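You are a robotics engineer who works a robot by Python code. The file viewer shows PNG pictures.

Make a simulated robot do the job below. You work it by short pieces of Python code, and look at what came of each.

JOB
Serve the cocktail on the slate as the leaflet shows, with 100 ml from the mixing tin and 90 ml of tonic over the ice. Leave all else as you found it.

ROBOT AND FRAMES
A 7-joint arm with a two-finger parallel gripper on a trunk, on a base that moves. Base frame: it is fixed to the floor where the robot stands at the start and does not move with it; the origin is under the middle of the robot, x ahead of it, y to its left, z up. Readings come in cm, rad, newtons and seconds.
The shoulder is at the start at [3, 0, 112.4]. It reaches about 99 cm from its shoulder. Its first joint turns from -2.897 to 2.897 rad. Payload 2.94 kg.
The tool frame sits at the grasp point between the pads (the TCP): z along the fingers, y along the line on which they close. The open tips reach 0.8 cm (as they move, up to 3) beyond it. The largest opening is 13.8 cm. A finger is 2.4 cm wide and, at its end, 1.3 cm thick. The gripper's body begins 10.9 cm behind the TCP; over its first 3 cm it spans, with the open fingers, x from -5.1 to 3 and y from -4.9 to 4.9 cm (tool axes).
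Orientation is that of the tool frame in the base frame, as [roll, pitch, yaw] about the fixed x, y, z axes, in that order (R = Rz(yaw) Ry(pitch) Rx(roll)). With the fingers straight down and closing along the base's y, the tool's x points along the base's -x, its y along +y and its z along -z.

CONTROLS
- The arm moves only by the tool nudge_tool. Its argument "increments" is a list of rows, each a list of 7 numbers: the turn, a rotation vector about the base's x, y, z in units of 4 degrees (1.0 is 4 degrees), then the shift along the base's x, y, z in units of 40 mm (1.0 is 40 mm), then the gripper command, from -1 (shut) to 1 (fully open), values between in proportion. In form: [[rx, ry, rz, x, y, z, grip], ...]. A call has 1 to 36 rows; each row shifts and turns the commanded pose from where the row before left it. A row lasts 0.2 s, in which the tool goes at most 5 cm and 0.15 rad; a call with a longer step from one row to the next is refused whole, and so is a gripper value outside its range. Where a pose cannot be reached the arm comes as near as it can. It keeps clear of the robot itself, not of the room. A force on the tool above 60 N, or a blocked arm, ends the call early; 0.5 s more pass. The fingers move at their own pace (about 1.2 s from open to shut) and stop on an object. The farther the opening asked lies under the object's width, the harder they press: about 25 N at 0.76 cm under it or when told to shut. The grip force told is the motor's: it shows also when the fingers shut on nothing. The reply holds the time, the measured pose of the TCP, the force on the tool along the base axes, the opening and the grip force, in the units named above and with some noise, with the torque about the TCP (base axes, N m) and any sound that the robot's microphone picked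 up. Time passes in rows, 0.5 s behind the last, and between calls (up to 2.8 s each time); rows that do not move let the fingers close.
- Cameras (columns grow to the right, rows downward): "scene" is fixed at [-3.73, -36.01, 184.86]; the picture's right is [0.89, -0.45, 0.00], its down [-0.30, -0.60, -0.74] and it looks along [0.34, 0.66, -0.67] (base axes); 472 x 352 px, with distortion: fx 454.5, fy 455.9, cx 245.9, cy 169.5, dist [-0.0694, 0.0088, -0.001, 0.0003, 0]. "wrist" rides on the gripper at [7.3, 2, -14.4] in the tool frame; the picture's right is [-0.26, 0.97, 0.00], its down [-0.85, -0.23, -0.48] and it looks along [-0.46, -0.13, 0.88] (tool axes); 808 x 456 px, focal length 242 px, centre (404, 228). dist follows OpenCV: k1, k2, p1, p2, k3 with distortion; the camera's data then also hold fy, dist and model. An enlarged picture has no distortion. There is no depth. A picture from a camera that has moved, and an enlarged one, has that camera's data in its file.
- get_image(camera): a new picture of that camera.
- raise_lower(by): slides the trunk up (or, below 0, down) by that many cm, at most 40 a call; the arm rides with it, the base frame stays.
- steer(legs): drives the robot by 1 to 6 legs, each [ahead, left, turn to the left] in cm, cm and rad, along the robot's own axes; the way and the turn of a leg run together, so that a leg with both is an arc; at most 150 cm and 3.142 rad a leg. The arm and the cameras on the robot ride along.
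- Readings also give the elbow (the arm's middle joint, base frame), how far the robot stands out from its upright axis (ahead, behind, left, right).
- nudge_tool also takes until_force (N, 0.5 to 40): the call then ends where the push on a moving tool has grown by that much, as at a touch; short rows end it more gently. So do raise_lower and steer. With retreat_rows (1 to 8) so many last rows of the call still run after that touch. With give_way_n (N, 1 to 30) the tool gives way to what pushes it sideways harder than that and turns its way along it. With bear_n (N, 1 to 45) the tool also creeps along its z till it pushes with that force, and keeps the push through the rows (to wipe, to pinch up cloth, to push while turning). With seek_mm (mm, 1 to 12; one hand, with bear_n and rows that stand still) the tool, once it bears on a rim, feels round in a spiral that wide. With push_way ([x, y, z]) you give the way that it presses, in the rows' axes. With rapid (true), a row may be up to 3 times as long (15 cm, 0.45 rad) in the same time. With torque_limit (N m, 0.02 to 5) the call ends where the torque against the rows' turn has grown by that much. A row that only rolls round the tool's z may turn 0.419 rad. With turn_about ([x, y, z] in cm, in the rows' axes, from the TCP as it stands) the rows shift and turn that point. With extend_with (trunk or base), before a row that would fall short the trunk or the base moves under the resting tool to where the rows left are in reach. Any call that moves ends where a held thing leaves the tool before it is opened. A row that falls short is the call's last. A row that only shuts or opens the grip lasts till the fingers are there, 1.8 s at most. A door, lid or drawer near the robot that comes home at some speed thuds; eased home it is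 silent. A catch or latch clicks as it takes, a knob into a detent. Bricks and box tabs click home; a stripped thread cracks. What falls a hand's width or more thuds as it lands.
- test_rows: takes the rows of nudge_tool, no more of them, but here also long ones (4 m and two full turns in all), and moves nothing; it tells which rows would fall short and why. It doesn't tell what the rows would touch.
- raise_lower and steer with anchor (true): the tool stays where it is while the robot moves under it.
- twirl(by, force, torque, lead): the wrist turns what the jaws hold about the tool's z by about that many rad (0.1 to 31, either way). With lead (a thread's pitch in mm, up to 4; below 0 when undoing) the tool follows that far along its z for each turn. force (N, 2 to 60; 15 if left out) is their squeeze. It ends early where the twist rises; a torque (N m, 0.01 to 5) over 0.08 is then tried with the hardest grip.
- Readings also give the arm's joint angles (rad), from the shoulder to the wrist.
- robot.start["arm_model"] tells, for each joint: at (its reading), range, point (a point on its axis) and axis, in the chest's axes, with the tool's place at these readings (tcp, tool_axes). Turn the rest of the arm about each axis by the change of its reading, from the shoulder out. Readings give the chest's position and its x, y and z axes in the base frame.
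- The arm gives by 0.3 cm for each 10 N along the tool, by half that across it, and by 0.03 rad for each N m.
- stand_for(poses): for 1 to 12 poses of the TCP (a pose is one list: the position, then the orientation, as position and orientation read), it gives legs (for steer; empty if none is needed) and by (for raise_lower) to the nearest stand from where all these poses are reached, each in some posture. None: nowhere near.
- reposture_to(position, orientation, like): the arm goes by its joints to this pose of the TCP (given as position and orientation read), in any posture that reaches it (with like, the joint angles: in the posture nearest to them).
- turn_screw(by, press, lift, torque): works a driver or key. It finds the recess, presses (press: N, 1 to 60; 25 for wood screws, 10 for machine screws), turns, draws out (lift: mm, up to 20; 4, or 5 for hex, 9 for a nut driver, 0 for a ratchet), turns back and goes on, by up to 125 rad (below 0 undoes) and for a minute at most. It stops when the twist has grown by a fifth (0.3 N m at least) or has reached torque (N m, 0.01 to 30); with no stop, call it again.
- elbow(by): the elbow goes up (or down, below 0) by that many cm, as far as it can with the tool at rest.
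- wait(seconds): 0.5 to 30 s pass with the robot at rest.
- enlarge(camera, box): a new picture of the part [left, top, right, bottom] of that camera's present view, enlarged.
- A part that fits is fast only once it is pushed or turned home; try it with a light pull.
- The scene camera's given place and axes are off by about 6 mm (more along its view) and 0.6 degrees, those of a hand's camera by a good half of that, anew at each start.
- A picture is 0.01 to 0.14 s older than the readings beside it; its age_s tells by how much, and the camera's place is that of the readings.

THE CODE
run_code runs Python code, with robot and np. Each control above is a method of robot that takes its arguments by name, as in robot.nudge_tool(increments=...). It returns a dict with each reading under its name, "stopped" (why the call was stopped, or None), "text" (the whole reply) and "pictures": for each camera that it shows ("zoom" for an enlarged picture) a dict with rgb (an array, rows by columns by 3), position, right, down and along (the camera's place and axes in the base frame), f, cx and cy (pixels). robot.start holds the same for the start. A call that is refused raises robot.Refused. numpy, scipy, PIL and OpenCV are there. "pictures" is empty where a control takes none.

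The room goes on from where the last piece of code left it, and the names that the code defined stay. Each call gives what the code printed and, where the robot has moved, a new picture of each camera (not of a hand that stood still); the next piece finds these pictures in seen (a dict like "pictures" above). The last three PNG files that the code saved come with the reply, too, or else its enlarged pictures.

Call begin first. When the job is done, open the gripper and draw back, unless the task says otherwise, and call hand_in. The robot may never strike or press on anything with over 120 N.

Request:
begin()

```text
The code runs in /workdir/runs/start0.
time: 0.0
position: [47.19, 2.14, 98.79]
orientation: [-3.141, 0.0, -3.141]
ft_force: [0.1, 0.2, -0.4]
torque: [0.0, 0.0, 0.0]
finger_gap: 13.81
gripper_force: 0.2
joint angles: [0.171, 0.339, 0.262, 1.922, -0.112, 0.894, 0.147]
elbow: [18.1, -1.81, 145.23]
trunk travel left (down, up): [-34.4, 11.0]
robot x, y, heading: [0.01, 0.26, -0.002]
stands out: [52.3, 28.3, 29.7, 28.3]
chest position: [-0.0, 0.11, 112.34]
chest axes: [[1.0, 0.0, 0.0], [0.0, 1.0, 0.0], [0.0, 0.0, 1.0]]
at 0 s; pictures: scene, wrist
```

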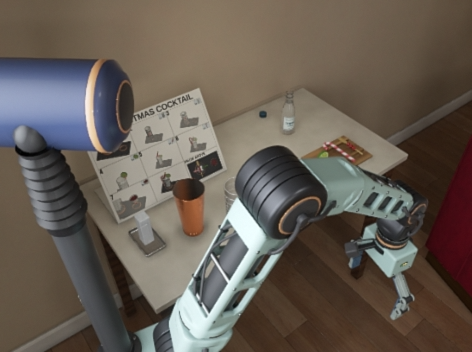

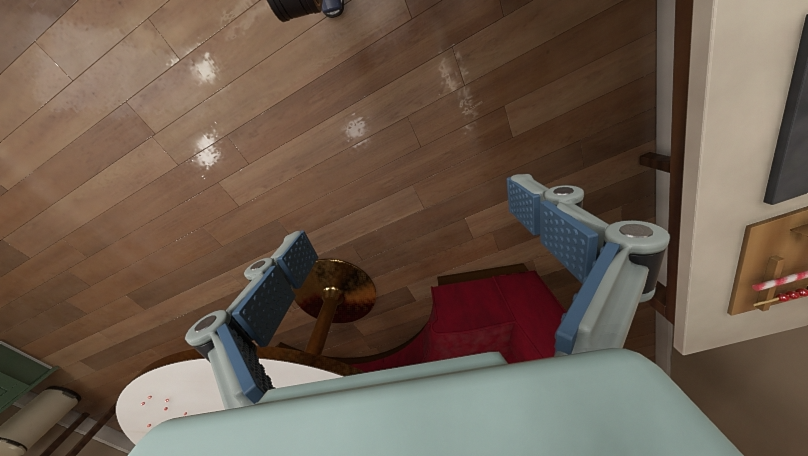

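```python
from PIL import Image
import cv2
print(robot.start.keys())
print(robot.start['arm_model'])
for k,v in robot.start['pictures'].items():
    print(k,{a:b for a,b in v.items() if a!='rgb'})
r=robot.enlarge(camera='scene',box=[85,80,235,230])
r=robot.enlarge(camera='scene',box=[240,80,410,200])
r=robot.enlarge(camera='scene',box=[110,160,260,280])
```

```text
dict_keys(['stopped', 'text', 'time', 'position', 'orientation', 'ft_force', 'torque', 'finger_gap', 'gripper_force', 'joint angles', 'elbow', 'trunk travel left (down, up)', 'robot x, y, heading', 'stands out', 'chest position', 'chest axes', 'pictures', 'arm_model'])
{'at': [0.17157, 0.33912, 0.2625, 1.92248, -0.11153, 0.89361, 0.14678], 'range': [[-2.86234, 2.86234], [-1.46608, 2.05949], [-2.56563, 2.56563], [0.03491, 2.56563], [-2.86234, 2.86234], [-2.00713, 2.00713], [-3.00197, 3.00197]], 'point': [[3.0, 0.0, -14.0], [3.0, 0.0, 0.0], [6.54, -0.61, 10.18], [18.02, -1.7, 32.85], [28.82, -0.49, 28.48], [47.17, 2.21, 13.57], [47.18, 2.21, 6.57]], 'axis': [[0.0, 0.0, -1.0], [0.1707, 0.9853, 0.0], [0.3278, -0.0568, 0.943], [-0.0762, 0.9933, 0.0863], [0.7711, 0.1136, -0.6264], [-0.1462, 0.9893, -0.0005], [0.0002, -0.0004, -1.0]], 'slides': [False, False, False, False, False, False, False], 'tcp': [47.18, 2.2, -13.63], 'tool_axes': [[-1.0, 0.0, -0.0002], [0.0, 1.0, -0.0004], [0.0002, -0.0004, -1.0]]}
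scene {'position': array([ -3.73, -36.01, 184.86]), 'right': array([ 0.8911, -0.4537,  0.    ]), 'down': array([-0.3042, -0.5975, -0.7419]), 'along': array([ 0.3366,  0.6612, -0.6705]), 'f': 454.5, 'cx': 245.9, 'cy': 169.5, 'fy': 455.9, 'dist': array([-0.0694,  0.0088, -0.001 ,  0.0003,  0.    ]), 'model': 'radial', 'age_s': 0.045}
wrist {'position': array([ 40.05,   4.3 , 113.32]), 'right': array([2.606e-01, 9.655e-01, 8.000e-04]), 'down': array([ 0.8484, -0.2294,  0.4771]), 'along': array([ 0.4608, -0.1236, -0.8788]), 'f': 242.0, 'cx': 404.0, 'cy': 228.0, 'age_s': 0.034}
at 0 s; pictures: 002_zoom.png, 003_zoom.png, 004_zoom.png
```

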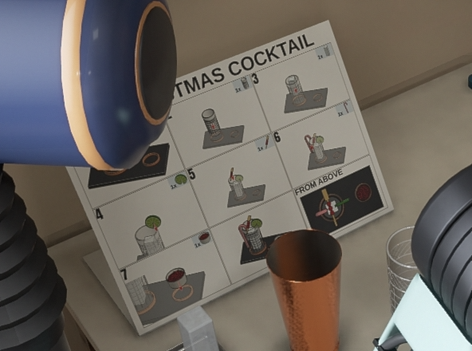

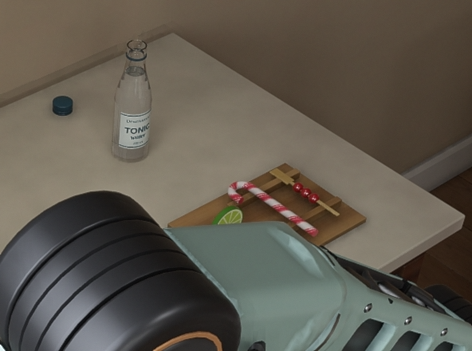

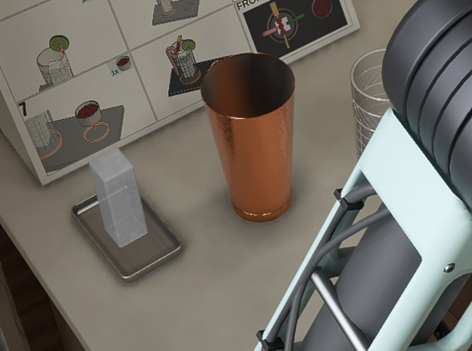

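```python
from scipy.spatial.transform import Rotation as Rot
np.set_printoptions(precision=2,suppress=True,linewidth=150)
def ray(p,u,v):
    if 'dist' in p and p.get('dist') is not None:
        K=np.array([[p['f'],0,p['cx']],[0,p.get('fy',p['f']),p['cy']],[0,0,1.]])
        x,y=cv2.undistortPoints(np.array([[[u,v]]],float),K,np.array(p['dist'],float))[0,0]
    else:
        x=(u-p['cx'])/p['f'];y=(v-p['cy'])/p.get('fy',p['f'])
    d=np.array(p['along'])+x*np.array(p['right'])+y*np.array(p['down'])
    return np.array(p['position'],float),d/np.linalg.norm(d)
def onz(p,u,v,z):
    o,d=ray(p,u,v);return o+d*(z-o[2])/d[2]
def tri(*obs):
    A=np.zeros((3,3));b=np.zeros(3);rs=[]
    for p,u,v in obs:
        o,d=ray(p,u,v);M=np.eye(3)-np.outer(d,d);A+=M;b+=M@o;rs.append((o,M))
    X=np.linalg.solve(A,b)
    return X,np.array([np.linalg.norm(M@(X-o)) for o,M in rs])
def proj(p,X):
    X=np.atleast_2d(X)-np.array(p['position'])
    x=X@np.array(p['right']);y=X@np.array(p['down']);z=X@np.array(p['along'])
    x=x/z;y=y/z
    if 'dist' in p and p.get('dist') is not None:
        k1,k2,p1,p2,k3=p['dist'];r2=x*x+y*y;s=1+k1*r2+k2*r2*r2+k3*r2**3
        x,y=x*s+2*p1*x*y+p2*(r2+2*x*x),y*s+p1*(r2+2*y*y)+2*p2*x*y
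    return np.stack([x*p['f']+p['cx'],y*p.get('fy',p['f'])+p['cy']],-1)
S0=robot.start['pictures']['scene'];W0=robot.start['pictures']['wrist']
print(tri((S0,407,155),(W0,680,353)))
print(tri((S0,372,156),(W0,729,314)))
for z in (74,):
  for n,(u,v) in dict(cFR=(407,155),cBR=(303,88),cFL=(156,309),cBL=(80,186),tin=(193,230),ice=(150,242),bottle=(288,133),cap=(263,115),leafL=(125,222),leafR=(228,168)).items():
    print(n,onz(S0,u,v,z))
print(r['pictures']['zoom']['rgb'].shape,{a:b for a,b in r['pictures']['zoom'].items() if a!='rgb'})
```

```text
(array([103.9 ,  49.03,  79.77]), array([0.92, 0.92]))
(array([89.85, 52.07, 82.04]), array([0.79, 0.79]))
cFR [110.22  52.79  74.  ]
cBR [100.09 110.66  74.  ]
cFL [ 4.21 33.85 74.  ]
cBL [-4.21 92.14 74.  ]
tin [23.96 55.45 74.  ]
ice [10.16 56.97 74.  ]
bottle [76.74 85.   74.  ]
cap [ 73.74 100.36  74.  ]
leafL [ 5.47 68.52 74.  ]
leafR [46.47 77.   74.  ]
(351, 472, 3) {'position': array([ -3.73, -36.01, 184.86]), 'right': array([ 0.89, -0.45,  0.  ]), 'down': array([-0.3 , -0.6 , -0.74]), 'along': array([ 0.34,  0.66, -0.67]), 'f': 1318.0, 'cx': 414.6, 'cy': 27.5, 'age_s': 0.045}
at 0 s; pictures: none, as the robot has not moved
```

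```python
for n,(u,v) in dict(cFR=(407,155),cBR=(303,88),cFL=(156,309),cBL=(80,186),tin=(193,230),ice=(150,242),bottle=(288,133),cap=(263,115),leafL=(125,222),leafR=(228,168)).items():
    print(n,onz(S0,u,v,80))
print(onz(W0,710,0,80),onz(W0,680,353,80))
ST={'last':robot.start,'grip':1.0}
def upd(r):
    if 'position' in r: ST['last']=r
    return r
def pose():
    r=ST['last'];return np.array(r['position'],float),Rot.from_euler('xyz',r['orientation']).as_matrix()
def rows_to(p0,R0,p1,R1,grip,step=3.0,astep=0.10,n=None):
    dp=np.array(p1,float)-p0;rv=Rot.from_matrix(R1@R0.T).as_rotvec()
    if n is None: n=int(max(1,np.ceil(np.linalg.norm(dp)/step),np.ceil(np.linalg.norm(rv)/astep)))
    return [list(np.degrees(rv)/4/n)+list(dp/4/n)+[grip] for _ in range(n)]
def brief(r):
    R=Rot.from_euler('xyz',r['orientation']).as_matrix()
    print('t',r['time'],'p',r['position'],'z',R[:,2].round(3),'y',R[:,1].round(3),'F',r['ft_force'],'T',r['torque'],'gap',r['finger_gap'],r['gripper_force'],'q',r['joint angles'],'STOP' if r['stopped'] else '',r['stopped'] or '')
    for l in r['text'].split('\n'):
        if 'sound' in l.lower() or 'hear' in l.lower() or 'short' in l.lower(): print('  >>',l)
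def run(rows,quiet=False,**kw):
    r=None
    for i in range(0,len(rows),36):
        r=upd(robot.nudge_tool(increments=[[float(x) for x in a] for a in rows[i:i+36]],**kw))
        if r['stopped']: break
    ST['grip']=rows[-1][6]
    if not quiet or r['stopped']: brief(r)
    return r
def go(p=None,R=None,grip=None,step=3.0,astep=0.10,quiet=False,**kw):
    p0,R0=pose()
    if p is None:p=p0
    if R is None:R=R0
    if grip is None:grip=ST['grip']
    return run(rows_to(p0,R0,p,R,grip,step,astep),quiet=quiet,**kw)
def path_rows(wps,grip=None,step=3.0,astep=0.1):
    p0,R0=pose();rows=[]
    if grip is None:grip=ST['grip']
    for p,R in wps:
        if R is None:R=R0
        if p is None:p=p0
        rows+=rows_to(p0,R0,p,R,grip,step,astep);p0,R0=np.array(p,float),R
    return rows
def test(wps):
    rows=path_rows(wps,step=1000,astep=1.0)
    r=robot.test_rows(increments=[[float(x) for x in a] for a in rows]);print(r['text']);return r
def Rz(a):return Rot.from_euler('z',a,degrees=True).as_matrix()
def Ry(a):return Rot.from_euler('y',a,degrees=True).as_matrix()
def Rx(a):return Rot.from_euler('x',a,degrees=True).as_matrix()
RD=np.array([[-1.,0,0],[0,1,0],[0,0,-1]])
def RT(yaw,tilt=0,roll=0):
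    # heading yaw (deg), tilt from straight down toward heading (90 = level); roll about tool z.  roll 0: camera behind/below
    return Rz(yaw)@Ry(-tilt)@RD@Rz(roll)
print(RT(90,90))
test([([47,2,122],RD),([40,35,122],RT(100,0))])
```

```text
cFR [104.06  47.99  80.  ]
cBR [ 94.47 102.72  80.  ]
cFL [ 3.78 30.07 80.  ]
cBL [-4.19 85.2  80.  ]
tin [22.46 50.5  80.  ]
ice [ 9.41 51.94 80.  ]
bottle [72.39 78.45 80.  ]
cap [69.55 92.98 80.  ]
leafL [ 4.97 62.87 80.  ]
leafR [43.75 70.89 80.  ]
[39.82 37.27 80.  ] [103.17  49.63  80.  ]
[[-0. -1.  0.]
 [-0.  0.  1.]
 [-1.  0. -0.]]
every row is in reach
at 0 s; pictures: scene, wrist
```

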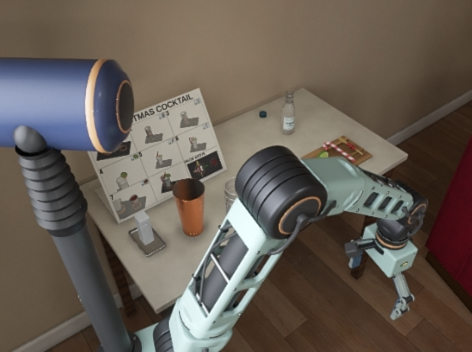

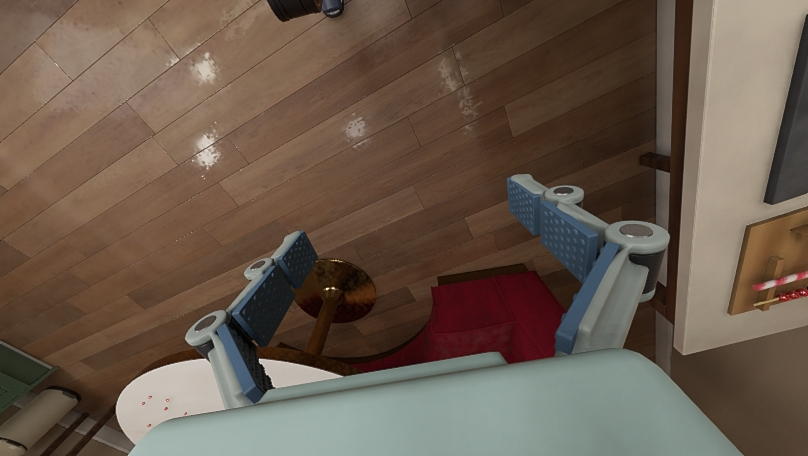

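```python
go([47,2,120],RD)
r=go([45,38,120],RT(100,0))
```

```text
t 2.1 p [46.95, 2.08, 119.86] z [ 0. -0. -1.] y [-0.  1. -0.] F [0.1, -0.8, -0.8] T [-0.01, 0.02, -0.02] gap 13.81 0.0 q [0.182, 0.157, 0.265, 1.524, -0.042, 1.466, 0.086]  
t 6.3 p [45.04, 38.26, 120.13] z [ 0. -0. -1.] y [-0.98 -0.17 -0.  ] F [-0.3, -0.1, 0.1] T [0.0, -0.04, -0.02] gap 13.81 0.0 q [-0.422, 0.623, 0.646, 0.922, -0.363, 1.691, -0.819]
at 6 s; pictures: scene, wrist
```

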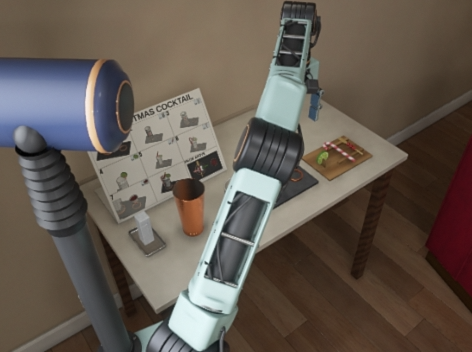

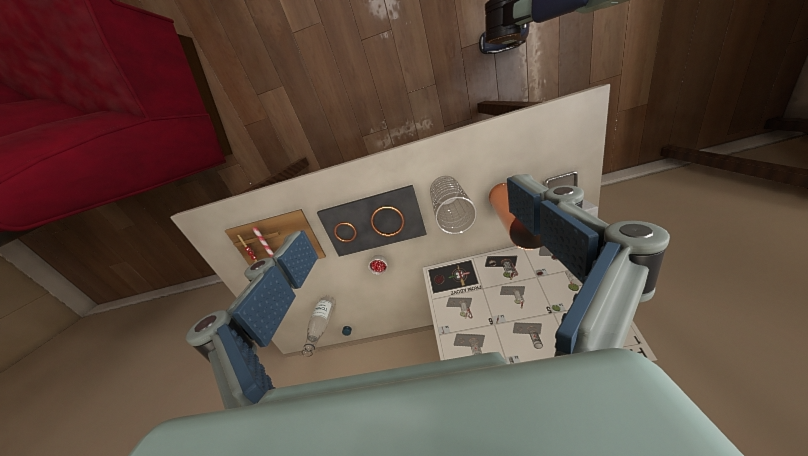

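```python
W1=seen['wrist'];S1=seen['scene']
def zoom(cam,box,name=None,rot=0):
    p=robot.enlarge(camera=cam,box=[int(b) for b in box])['pictures']['zoom']
    if name:
        im=Image.fromarray(p['rgb'])
        if rot: im=im.rotate(rot,expand=True)
        im.save(name)
    return p
zoom('wrist',[300,160,500,290],'a.png',180)
test([([27,50,116],RT(100,30))])
r=go([27,50,116],RT(100,30))
```

```text
every row is in reach
t 8.3 p [27.03, 49.79, 115.71] z [-0.08  0.49 -0.86] y [-0.99 -0.17 -0.  ] F [0.2, 1.3, -0.5] T [0.0, -0.01, 0.01] gap 13.81 0.0 q [-0.183, 0.3, 0.93, 1.686, 0.117, 0.862, -0.754]
at 8 s; pictures: scene, wrist, a.png
```

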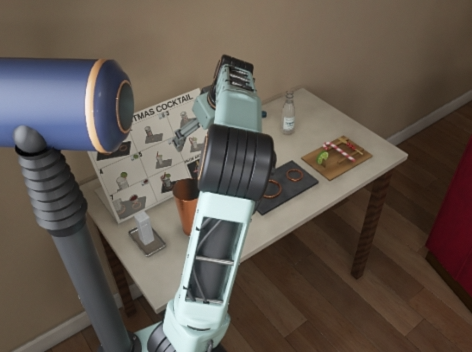

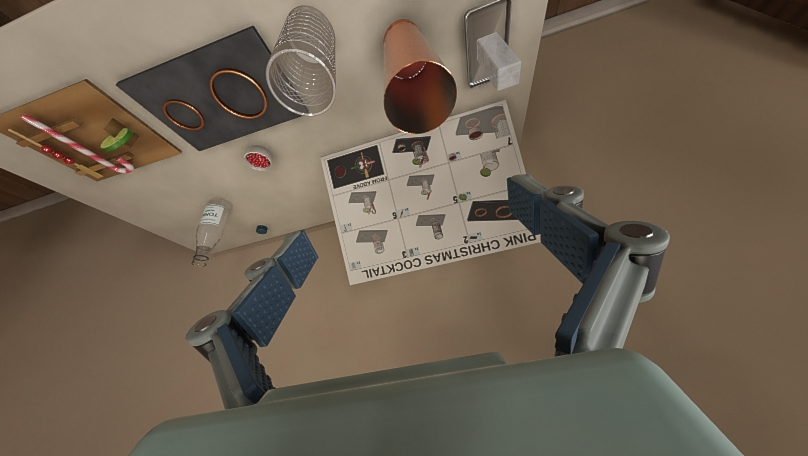

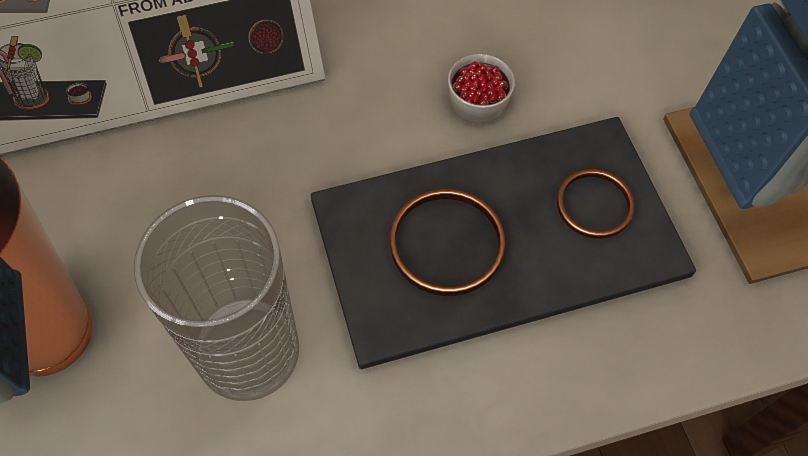

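```python
W2=seen['wrist'];S2=seen['scene']
r=go([21,56,113],RT(100,22))
W3=r['pictures']['wrist']
```

```text
t 9.7 p [20.97, 56.11, 113.22] z [-0.07  0.37 -0.93] y [-0.98 -0.18  0.01] F [0.2, -0.5, 0.7] T [-0.03, 0.0, 0.01] gap 13.81 0.2 q [-0.592, 0.45, 0.794, 1.501, -0.171, 0.969, -0.396]  
Traceback (most recent call last):
  File "code6", line 4, in <module>
    W3=r['pictures']['wrist']
       ~~~~~~~~~~~~~^^^^^^^^^
KeyError: 'wrist'
at 10 s; pictures: scene, wrist
```

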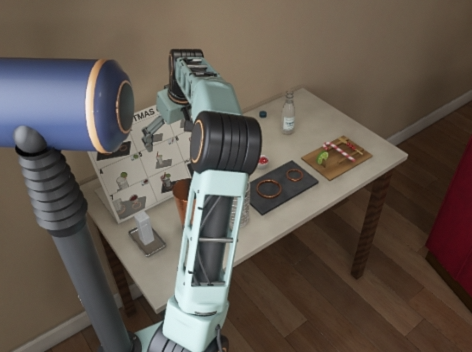

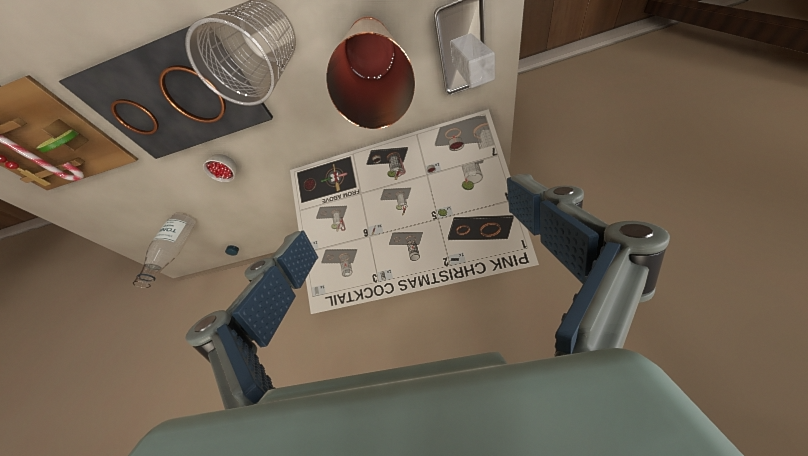

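```python
W3=seen['wrist']
Z=zoom('wrist',[280,100,550,320],'a.png',180)
zoom('wrist',[410,190,545,290],'b.png',180)
zoom('wrist',[295,215,440,310],'c.png',180)
```

```text
at 10 s; pictures: a.png, b.png, c.png
```

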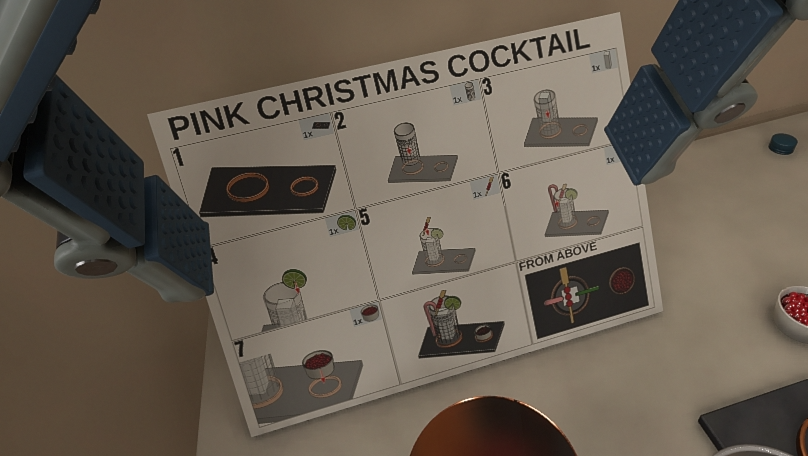

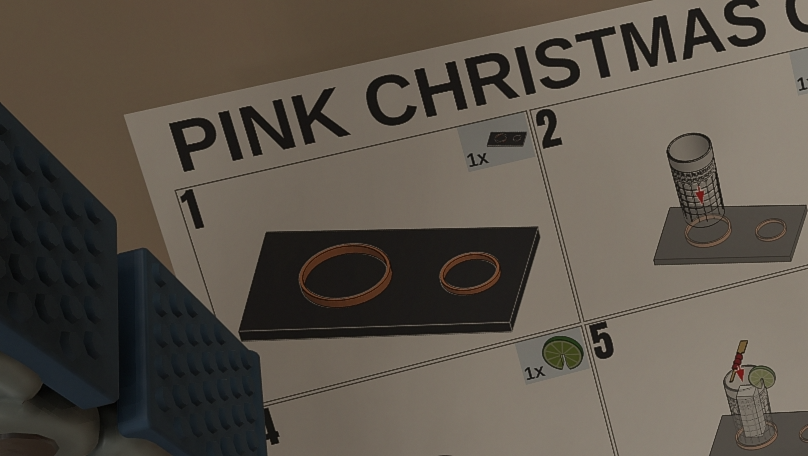

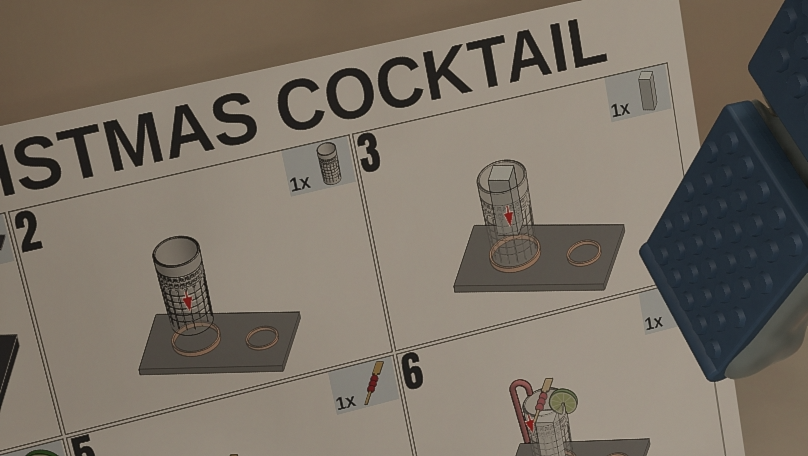

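```python
zoom('wrist',[405,110,520,220],'a.png',180)
zoom('wrist',[340,135,440,240],'b.png',180)
zoom('wrist',[288,150,378,255],'c.png',180)
```

```text
at 10 s; pictures: a.png, b.png, c.png
```

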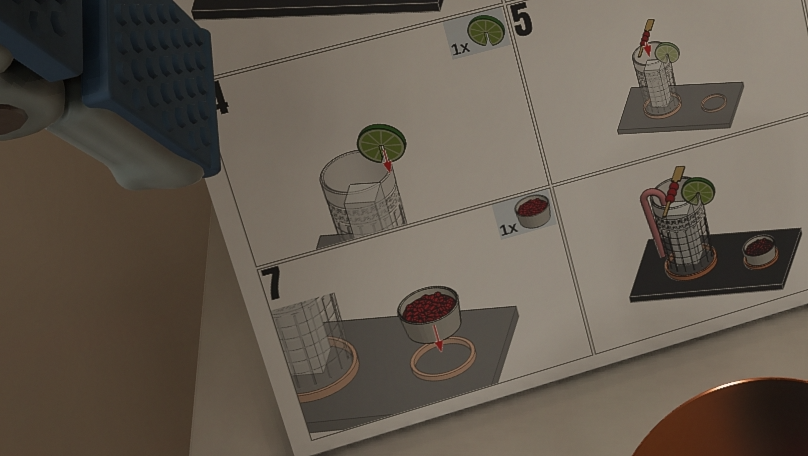

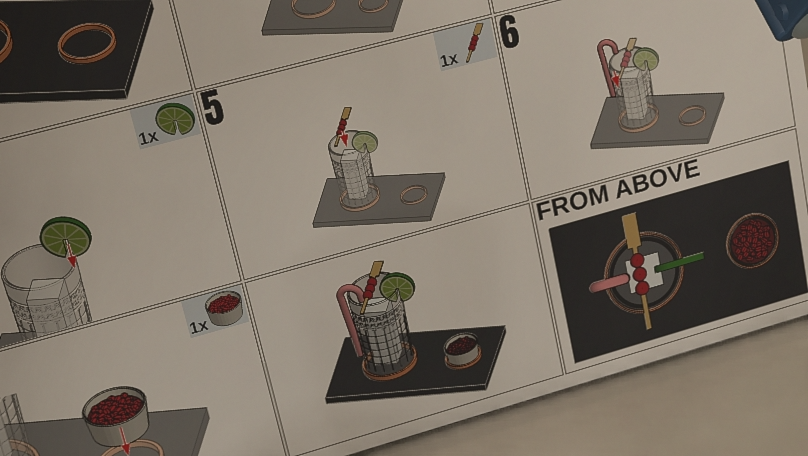

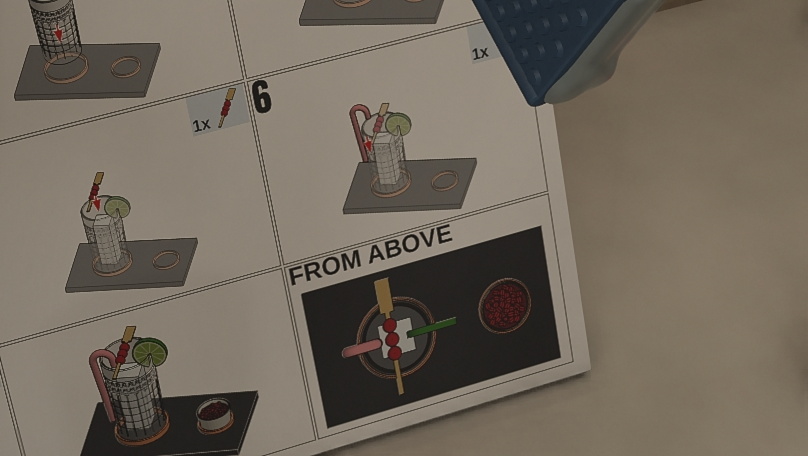

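```python
print('leaf BR',tri((W2,321,158),(W3,290,169),(W1,423,267),(S0,227,168)))
print('leaf BL',tri((W2,506,100),(W3,489,109),(S0,120,223)))
print('leaf TR',tri((W2,350,285),(W3,311,314),(S0,199,88)))
print('leaf TL',tri((W3,540,265),(W1,657,359)))
print('slate FR',tri((W2,116,85),(W3,58,81),(W1,317,211),(seen['scene'],319,181)))
print('slate BR',tri((W2,199,151),(W3,156,157),(W1,339,256),(seen['scene'],293,160)))
print('slate FL',tri((W2,254,26),(W1,413,185),(seen['scene'],262,214)))
print('bowl',tri((W2,258,159),(W3,220,169),(W1,378,266),(seen['scene'],263,160)))
print('cap',tri((W2,262,230),(W3,232,250),(W1,347,330),(seen['scene'],263,114)))
print('bottle top',tri((W2,199,262),(W3,143,281),(W1,308,351),(seen['scene'],289,95)))
print('glass top',tri((W2,301,83),(W3,229,61),(W1,456,215)))
print('tin top',tri((W2,420,97),(W3,371,81),(S0,188,189)))
print('ice top',tri((W2,508,76),(W3,481,70),(S0,141,216)))
print('bigring',tri((W2,238,94),(W1,388,221),(seen['scene'],269,188)))
print('smallring',tri((W2,183,115),(W3,134,117),(W1,345,232),(seen['scene'],294,175)))
```

```text
leaf BR (array([43.24, 73.29, 79.08]), array([0.38, 0.24, 0.66, 1.26]))
leaf BL (array([ 2.97, 64.57, 80.  ]), array([0.49, 0.68, 1.16]))
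leaf TR (array([ 39.02,  83.07, 106.83]), array([0.06, 0.92, 0.89]))
leaf TL (array([ -1.03,  80.44, 105.01]), array([0.11, 0.11]))
slate FR (array([69.73, 54.08, 77.81]), array([0.35, 0.47, 0.81, 0.89]))
slate BR (array([67.27, 68.1 , 77.62]), array([0.4 , 0.16, 1.12, 1.31]))
slate FL (array([44.46, 49.23, 77.84]), array([0.1 , 0.79, 0.89]))
bowl (array([56.2 , 71.08, 79.49]), array([0.18, 0.14, 1.12, 1.42]))
cap (array([70.27, 97.22, 78.98]), array([0.55, 0.44, 0.85, 1.83]))
bottle top (array([73.48, 83.37, 95.59]), array([0.48, 0.46, 0.99, 1.89]))
glass top (array([36.42, 50.66, 93.85]), array([0.18, 0.12, 0.29]))
tin top (array([22.77, 53.24, 94.93]), array([0.3 , 0.25, 0.54]))
ice top (array([ 8.64, 55.32, 88.92]), array([0.31, 0.32, 0.63]))
bigring (array([51.61, 57.52, 79.25]), array([0.15, 0.96, 0.95]))
smallring (array([63.33, 60.02, 78.63]), array([0.23, 0.37, 0.9 , 0.98]))
at 10 s; pictures: none, as the robot has not moved
```

```python
go([32,62,113],RT(100,10),quiet=True)
r=go([32,64,101],RT(105,8),step=2)
def snap(cam='wrist'):
    return robot.get_image(camera=cam)['pictures'][cam]
W4=snap()
print(proj(W4,[[36,73,84],[23,70,84],[35,76,92]]))
```

```text
t 12.9 p [32.15, 63.82, 101.12] z [-0.03  0.14 -0.99] y [-0.97 -0.25 -0.01] F [0.3, 0.0, -0.3] T [-0.03, -0.02, 0.0] gap 13.81 0.0 q [-0.916, 1.047, 0.585, 0.7, -0.431, 1.365, -0.553]  
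[[373.84 207.83]
 [465.42 187.11]
 [379.49 261.05]]
at 13 s; pictures: scene, wrist
```

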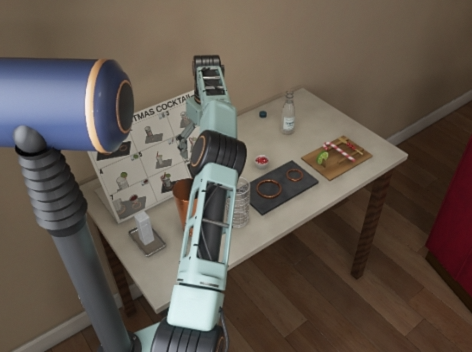

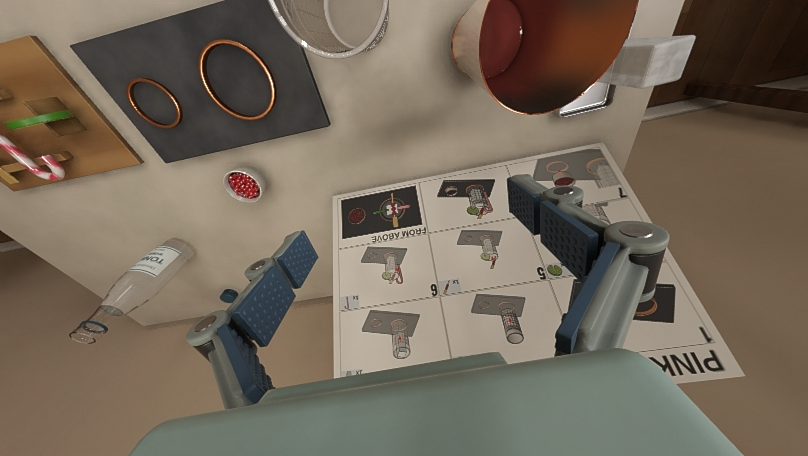

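```python
def rect(p,quad,size,name,gain=1.4):
    # quad in wrist px (TL,TR,BR,BL as wanted)
    q=np.array(quad,float);c=q.mean(0)
    box=[q[:,0].min()-2,q[:,1].min()-2,q[:,0].max()+2,q[:,1].max()+2]
    z=zoom('wrist',box)
    pts=[]
    for u,v in q:
        o,d=ray(p,u,v);pts.append(proj(z,o+d*30)[0])
    H=cv2.getPerspectiveTransform(np.float32(pts),np.float32([[0,0],[size[0],0],[size[0],size[1]],[0,size[1]]]))
    im=cv2.warpPerspective(z['rgb'],H,size,flags=cv2.INTER_CUBIC)
    Image.fromarray(np.clip(im*gain,0,255).astype(np.uint8)).save(name)
rect(W4,[[430,234],[339,248],[338,198],[419,181]],(1000,700),'a.png')
rect(W4,[[522,220],[430,234],[419,181],[502,165]],(1000,700),'b.png')
rect(W4,[[440,296],[338,312],[339,248],[430,234]],(1000,700),'c.png')
```

```text
at 13 s; pictures: a.png, b.png, c.png
```

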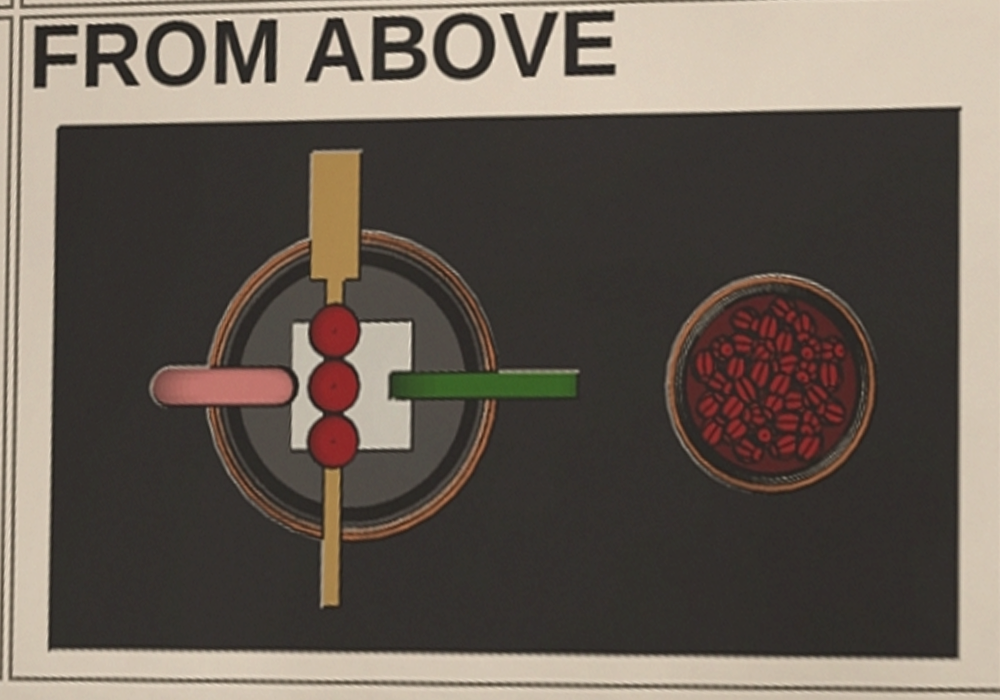

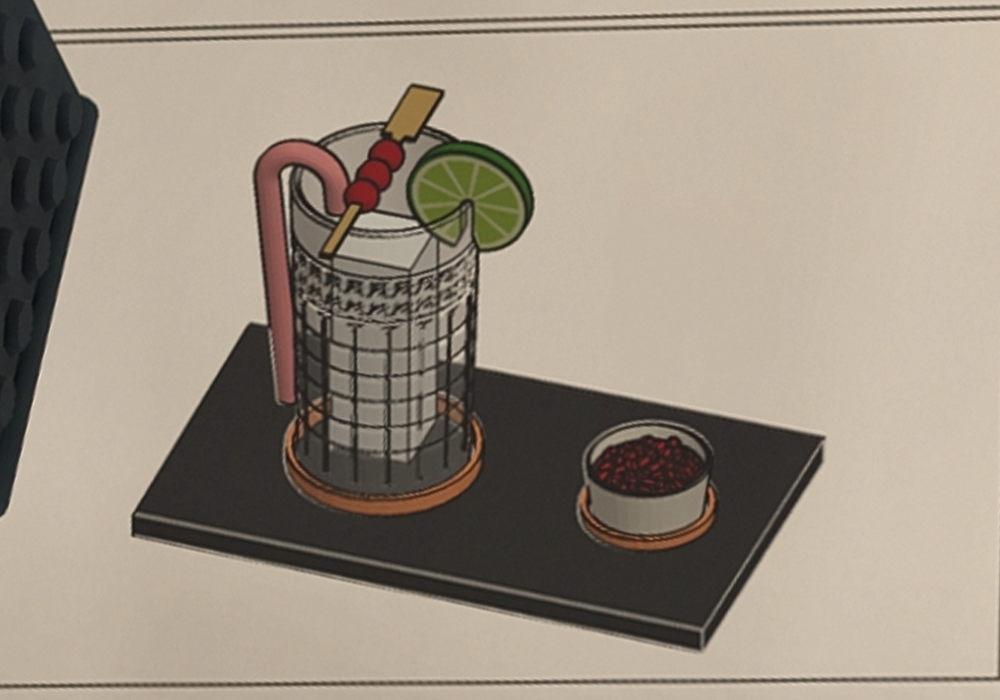

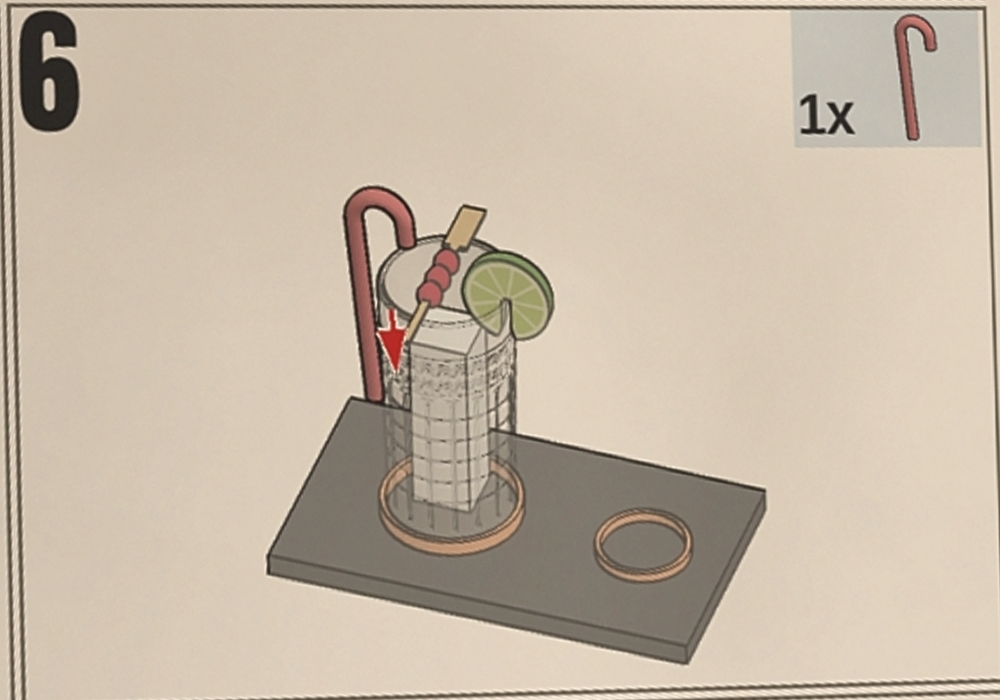

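```python
for s in (2,10,10):
    r=upd(robot.wait(seconds=s));print(r['ft_force'],r['torque'],r['position'])
print(r['text'])
go([32,60,116],RT(100,5),step=2)
```

```text
[0.2, -0.2, 0.6] [-0.02, 0.01, 0.01] [32.19, 63.85, 101.08]
[0.4, 1.2, -0.2] [0.01, 0.0, 0.0] [32.19, 63.85, 101.08]
[-1.0, 0.4, -0.6] [0.0, 0.01, -0.01] [32.19, 63.85, 101.08]
time: 34.9
position: [32.19, 63.85, 101.08]
orientation: [-3.137, 0.141, -1.318]
ft_force: [-1.0, 0.4, -0.6]
mean force: [0.03, 0.02, -0.03]
torque: [0.0, 0.01, -0.01]
finger_gap: 13.81
gripper_force: 0.1
joint angles: [-0.916, 1.049, 0.585, 0.7, -0.431, 1.365, -0.553]
elbow: [21.37, 26.92, 127.68]
trunk travel left (down, up): [-34.4, 11.0]
robot x, y, heading: [0.01, 0.26, -0.002]
stands out: [41.5, 28.3, 67.6, 28.3]
chest position: [-0.0, 0.11, 112.35]
chest axes: [[1.0, 0.0, 0.0], [0.0, 1.0, 0.0], [0.0, 0.0, 1.0]]
t 36.9 p [32.04, 60.76, 114.08] z [-0.01  0.09 -1.  ] y [-0.98 -0.19 -0.01] F [0.5, 0.0, 0.0] T [-0.02, -0.03, 0.02] gap 13.81 0.0 q [-1.063, 1.091, 0.552, 0.14, -0.468, 1.85, -0.6]  
  >> out of reach, approached as far as the arm can: row 8 (row 8: the arm is stretched; short by 1.9 cm and 0.017 rad)
at 37 s; pictures: scene, wrist
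```

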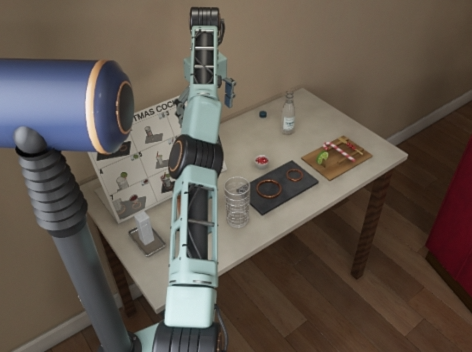

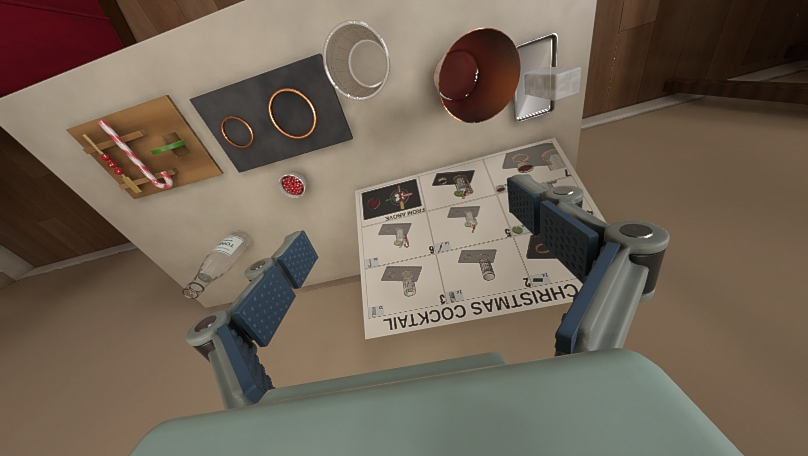

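```python
W5=seen['wrist']
VIEWS0=[W0,W1,W2,W3,W4,W5]
go([40,35,118],RT(70,0),quiet=True)
go([42,0,118],RT(0,0))
r=upd(robot.steer(legs=[[43,0,0],[0,0,np.radians(100)]]));print(r['text'])
```

```text
t 42.7 p [41.74, -0.14, 118.22] z [-0.01  0.01 -1.  ] y [0.   1.   0.01] F [0.1, 0.0, 0.9] T [0.01, -0.01, 0.03] gap 13.81 0.0 q [0.101, 0.009, 0.096, 1.742, 0.005, 1.395, -0.007]  
time: 49.4
position: [37.4, 41.13, 118.17]
orientation: [-3.139, -0.008, -1.418]
ft_force: [0.0, -0.3, 0.0]
torque: [0.03, 0.01, 0.0]
finger_gap: 13.81
gripper_force: 0.1
joint angles: [0.098, 0.01, 0.098, 1.74, -0.002, 1.396, -0.002]
elbow: [42.59, 6.88, 148.39]
trunk travel left (down, up): [-34.4, 11.0]
robot x, y, heading: [43.63, -0.11, 1.727]
stands out: [46.9, 28.3, 29.8, 28.3]
chest position: [43.68, 0.11, 112.42]
chest axes: [[-0.1512, 0.9885, 0.0], [-0.9885, -0.1512, 0.0], [0.0, 0.0, 1.0]]
at 49 s; pictures: scene, wrist
```

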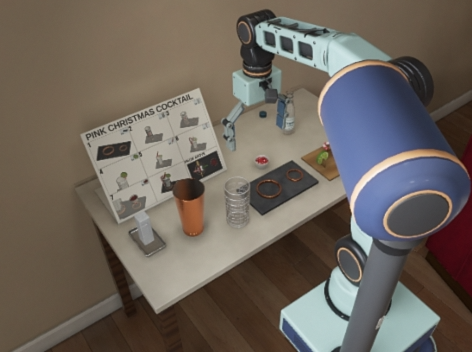

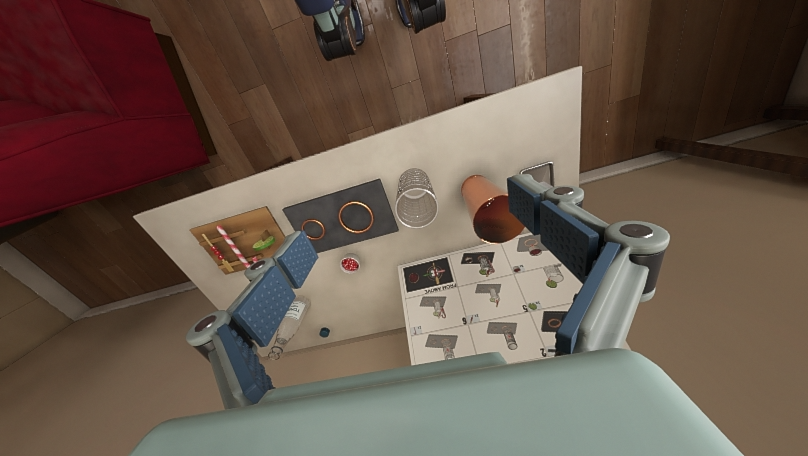

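```python
def view():
    r=upd(robot.wait(seconds=0.5))
    g=robot.get_image(camera='wrist');p=g['pictures']['wrist']
    p['tcp'],p['Rt']=pose()
    return p
V=[]
V.append(view())
for p,R in [([48,50,106],RT(100,-10)),([48,52,104],RT(160,-5)),([46,52,104],RT(215,-10)),([50,52,104],RT(130,-20)),([56,52,103],RT(50,-5)),([52,54,104],RT(-10,-10)),([45,50,108],RT(60,10)),([30,50,108],RT(115,-5))]:
    t=robot.test_rows(increments=[[float(x) for x in a] for a in path_rows([(p,R)],step=1000,astep=1.0)])
    if 'every row is in reach' not in t['text']:
        print(p,t['text']);continue
    go(p,R);V.append(view())
def sheet(ims,name,cols=2,scale=1.0):
    ims=[i['rgb'] if isinstance(i,dict) else i for i in ims]
    h=max(i.shape[0] for i in ims);w=max(i.shape[1] for i in ims);rows=(len(ims)+cols-1)//cols
    S=np.zeros((rows*h,cols*w,3),np.uint8)
    for k,i in enumerate(ims):S[k//cols*h:k//cols*h+i.shape[0],k%cols*w:k%cols*w+i.shape[1]]=i
    if scale!=1:S=cv2.resize(S,None,fx=scale,fy=scale,interpolation=cv2.INTER_AREA)
    Image.fromarray(S).save(name)
sheet(V[1:5],'a.png');sheet(V[5:],'b.png')
```

```text
t 51.8 p [47.97, 50.18, 105.96] z [ 0.03 -0.17 -0.98] y [-0.98 -0.18  0.01] F [0.0, -0.1, -0.1] T [0.03, -0.02, -0.02] gap 13.81 0.1 q [0.232, 0.443, 0.005, 1.534, -0.045, 1.335, -0.241]  
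t 54.8 p [48.04, 52.03, 104.22] z [ 0.08 -0.03 -1.  ] y [-0.34 -0.94  0.  ] F [-0.4, 0.3, 0.0] T [0.0, 0.02, -0.02] gap 13.81 0.0 q [0.344, 0.408, 0.183, 1.642, -0.169, 1.133, -1.169]  
t 57.6 p [46.15, 52.07, 103.88] z [ 0.14  0.1  -0.98] y [ 0.58 -0.82 -0.  ] F [0.1, 0.7, 1.0] T [0.02, 0.0, 0.0] gap 13.81 0.1 q [0.408, 0.328, 0.344, 1.794, -0.321, 0.965, -1.946]  
t 61.5 p [49.86, 52.03, 104.0] z [ 0.21 -0.27 -0.94] y [-0.77 -0.64  0.01] F [0.4, 1.8, 0.6] T [0.0, 0.04, 0.0] gap 13.81 0.0 q [0.187, 0.588, 0.031, 1.393, -0.239, 1.442, -0.637]  
t 65.4 p [56.04, 52.02, 102.94] z [-0.05 -0.06 -1.  ] y [-0.77  0.64 -0.  ] F [-0.5, -1.0, -0.1] T [-0.02, 0.0, -0.01] gap 13.81 0.0 q [0.272, 0.494, -0.211, 1.546, 0.14, 1.19, 0.332]  
t 68.4 p [51.99, 53.81, 104.12] z [-0.17  0.03 -0.98] y [ 0.18  0.98 -0.  ] F [0.7, 0.0, 0.1] T [0.0, -0.04, -0.01] gap 13.81 0.1 q [0.143, 0.48, -0.367, 1.569, 0.368, 1.171, 1.278]  
t 72.0 p [45.15, 50.28, 107.94] z [ 0.09  0.15 -0.98] y [-0.87  0.5  -0.  ] F [0.0, 0.1, 0.0] T [0.01, 0.02, 0.01] gap 13.81 0.2 q [-0.035, 0.195, -0.195, 1.834, -0.061, 0.962, 0.548]  
t 74.9 p [29.83, 49.96, 107.7] z [ 0.04 -0.08 -1.  ] y [-0.91 -0.43 -0.01] F [0.0, 0.9, 0.4] T [-0.05, -0.01, -0.01] gap 13.81 0.0 q [-0.105, 0.403, 0.042, 1.531, -0.037, 1.299, -0.133]
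at 75 s; pictures: scene, wrist, a.png, b.png
```

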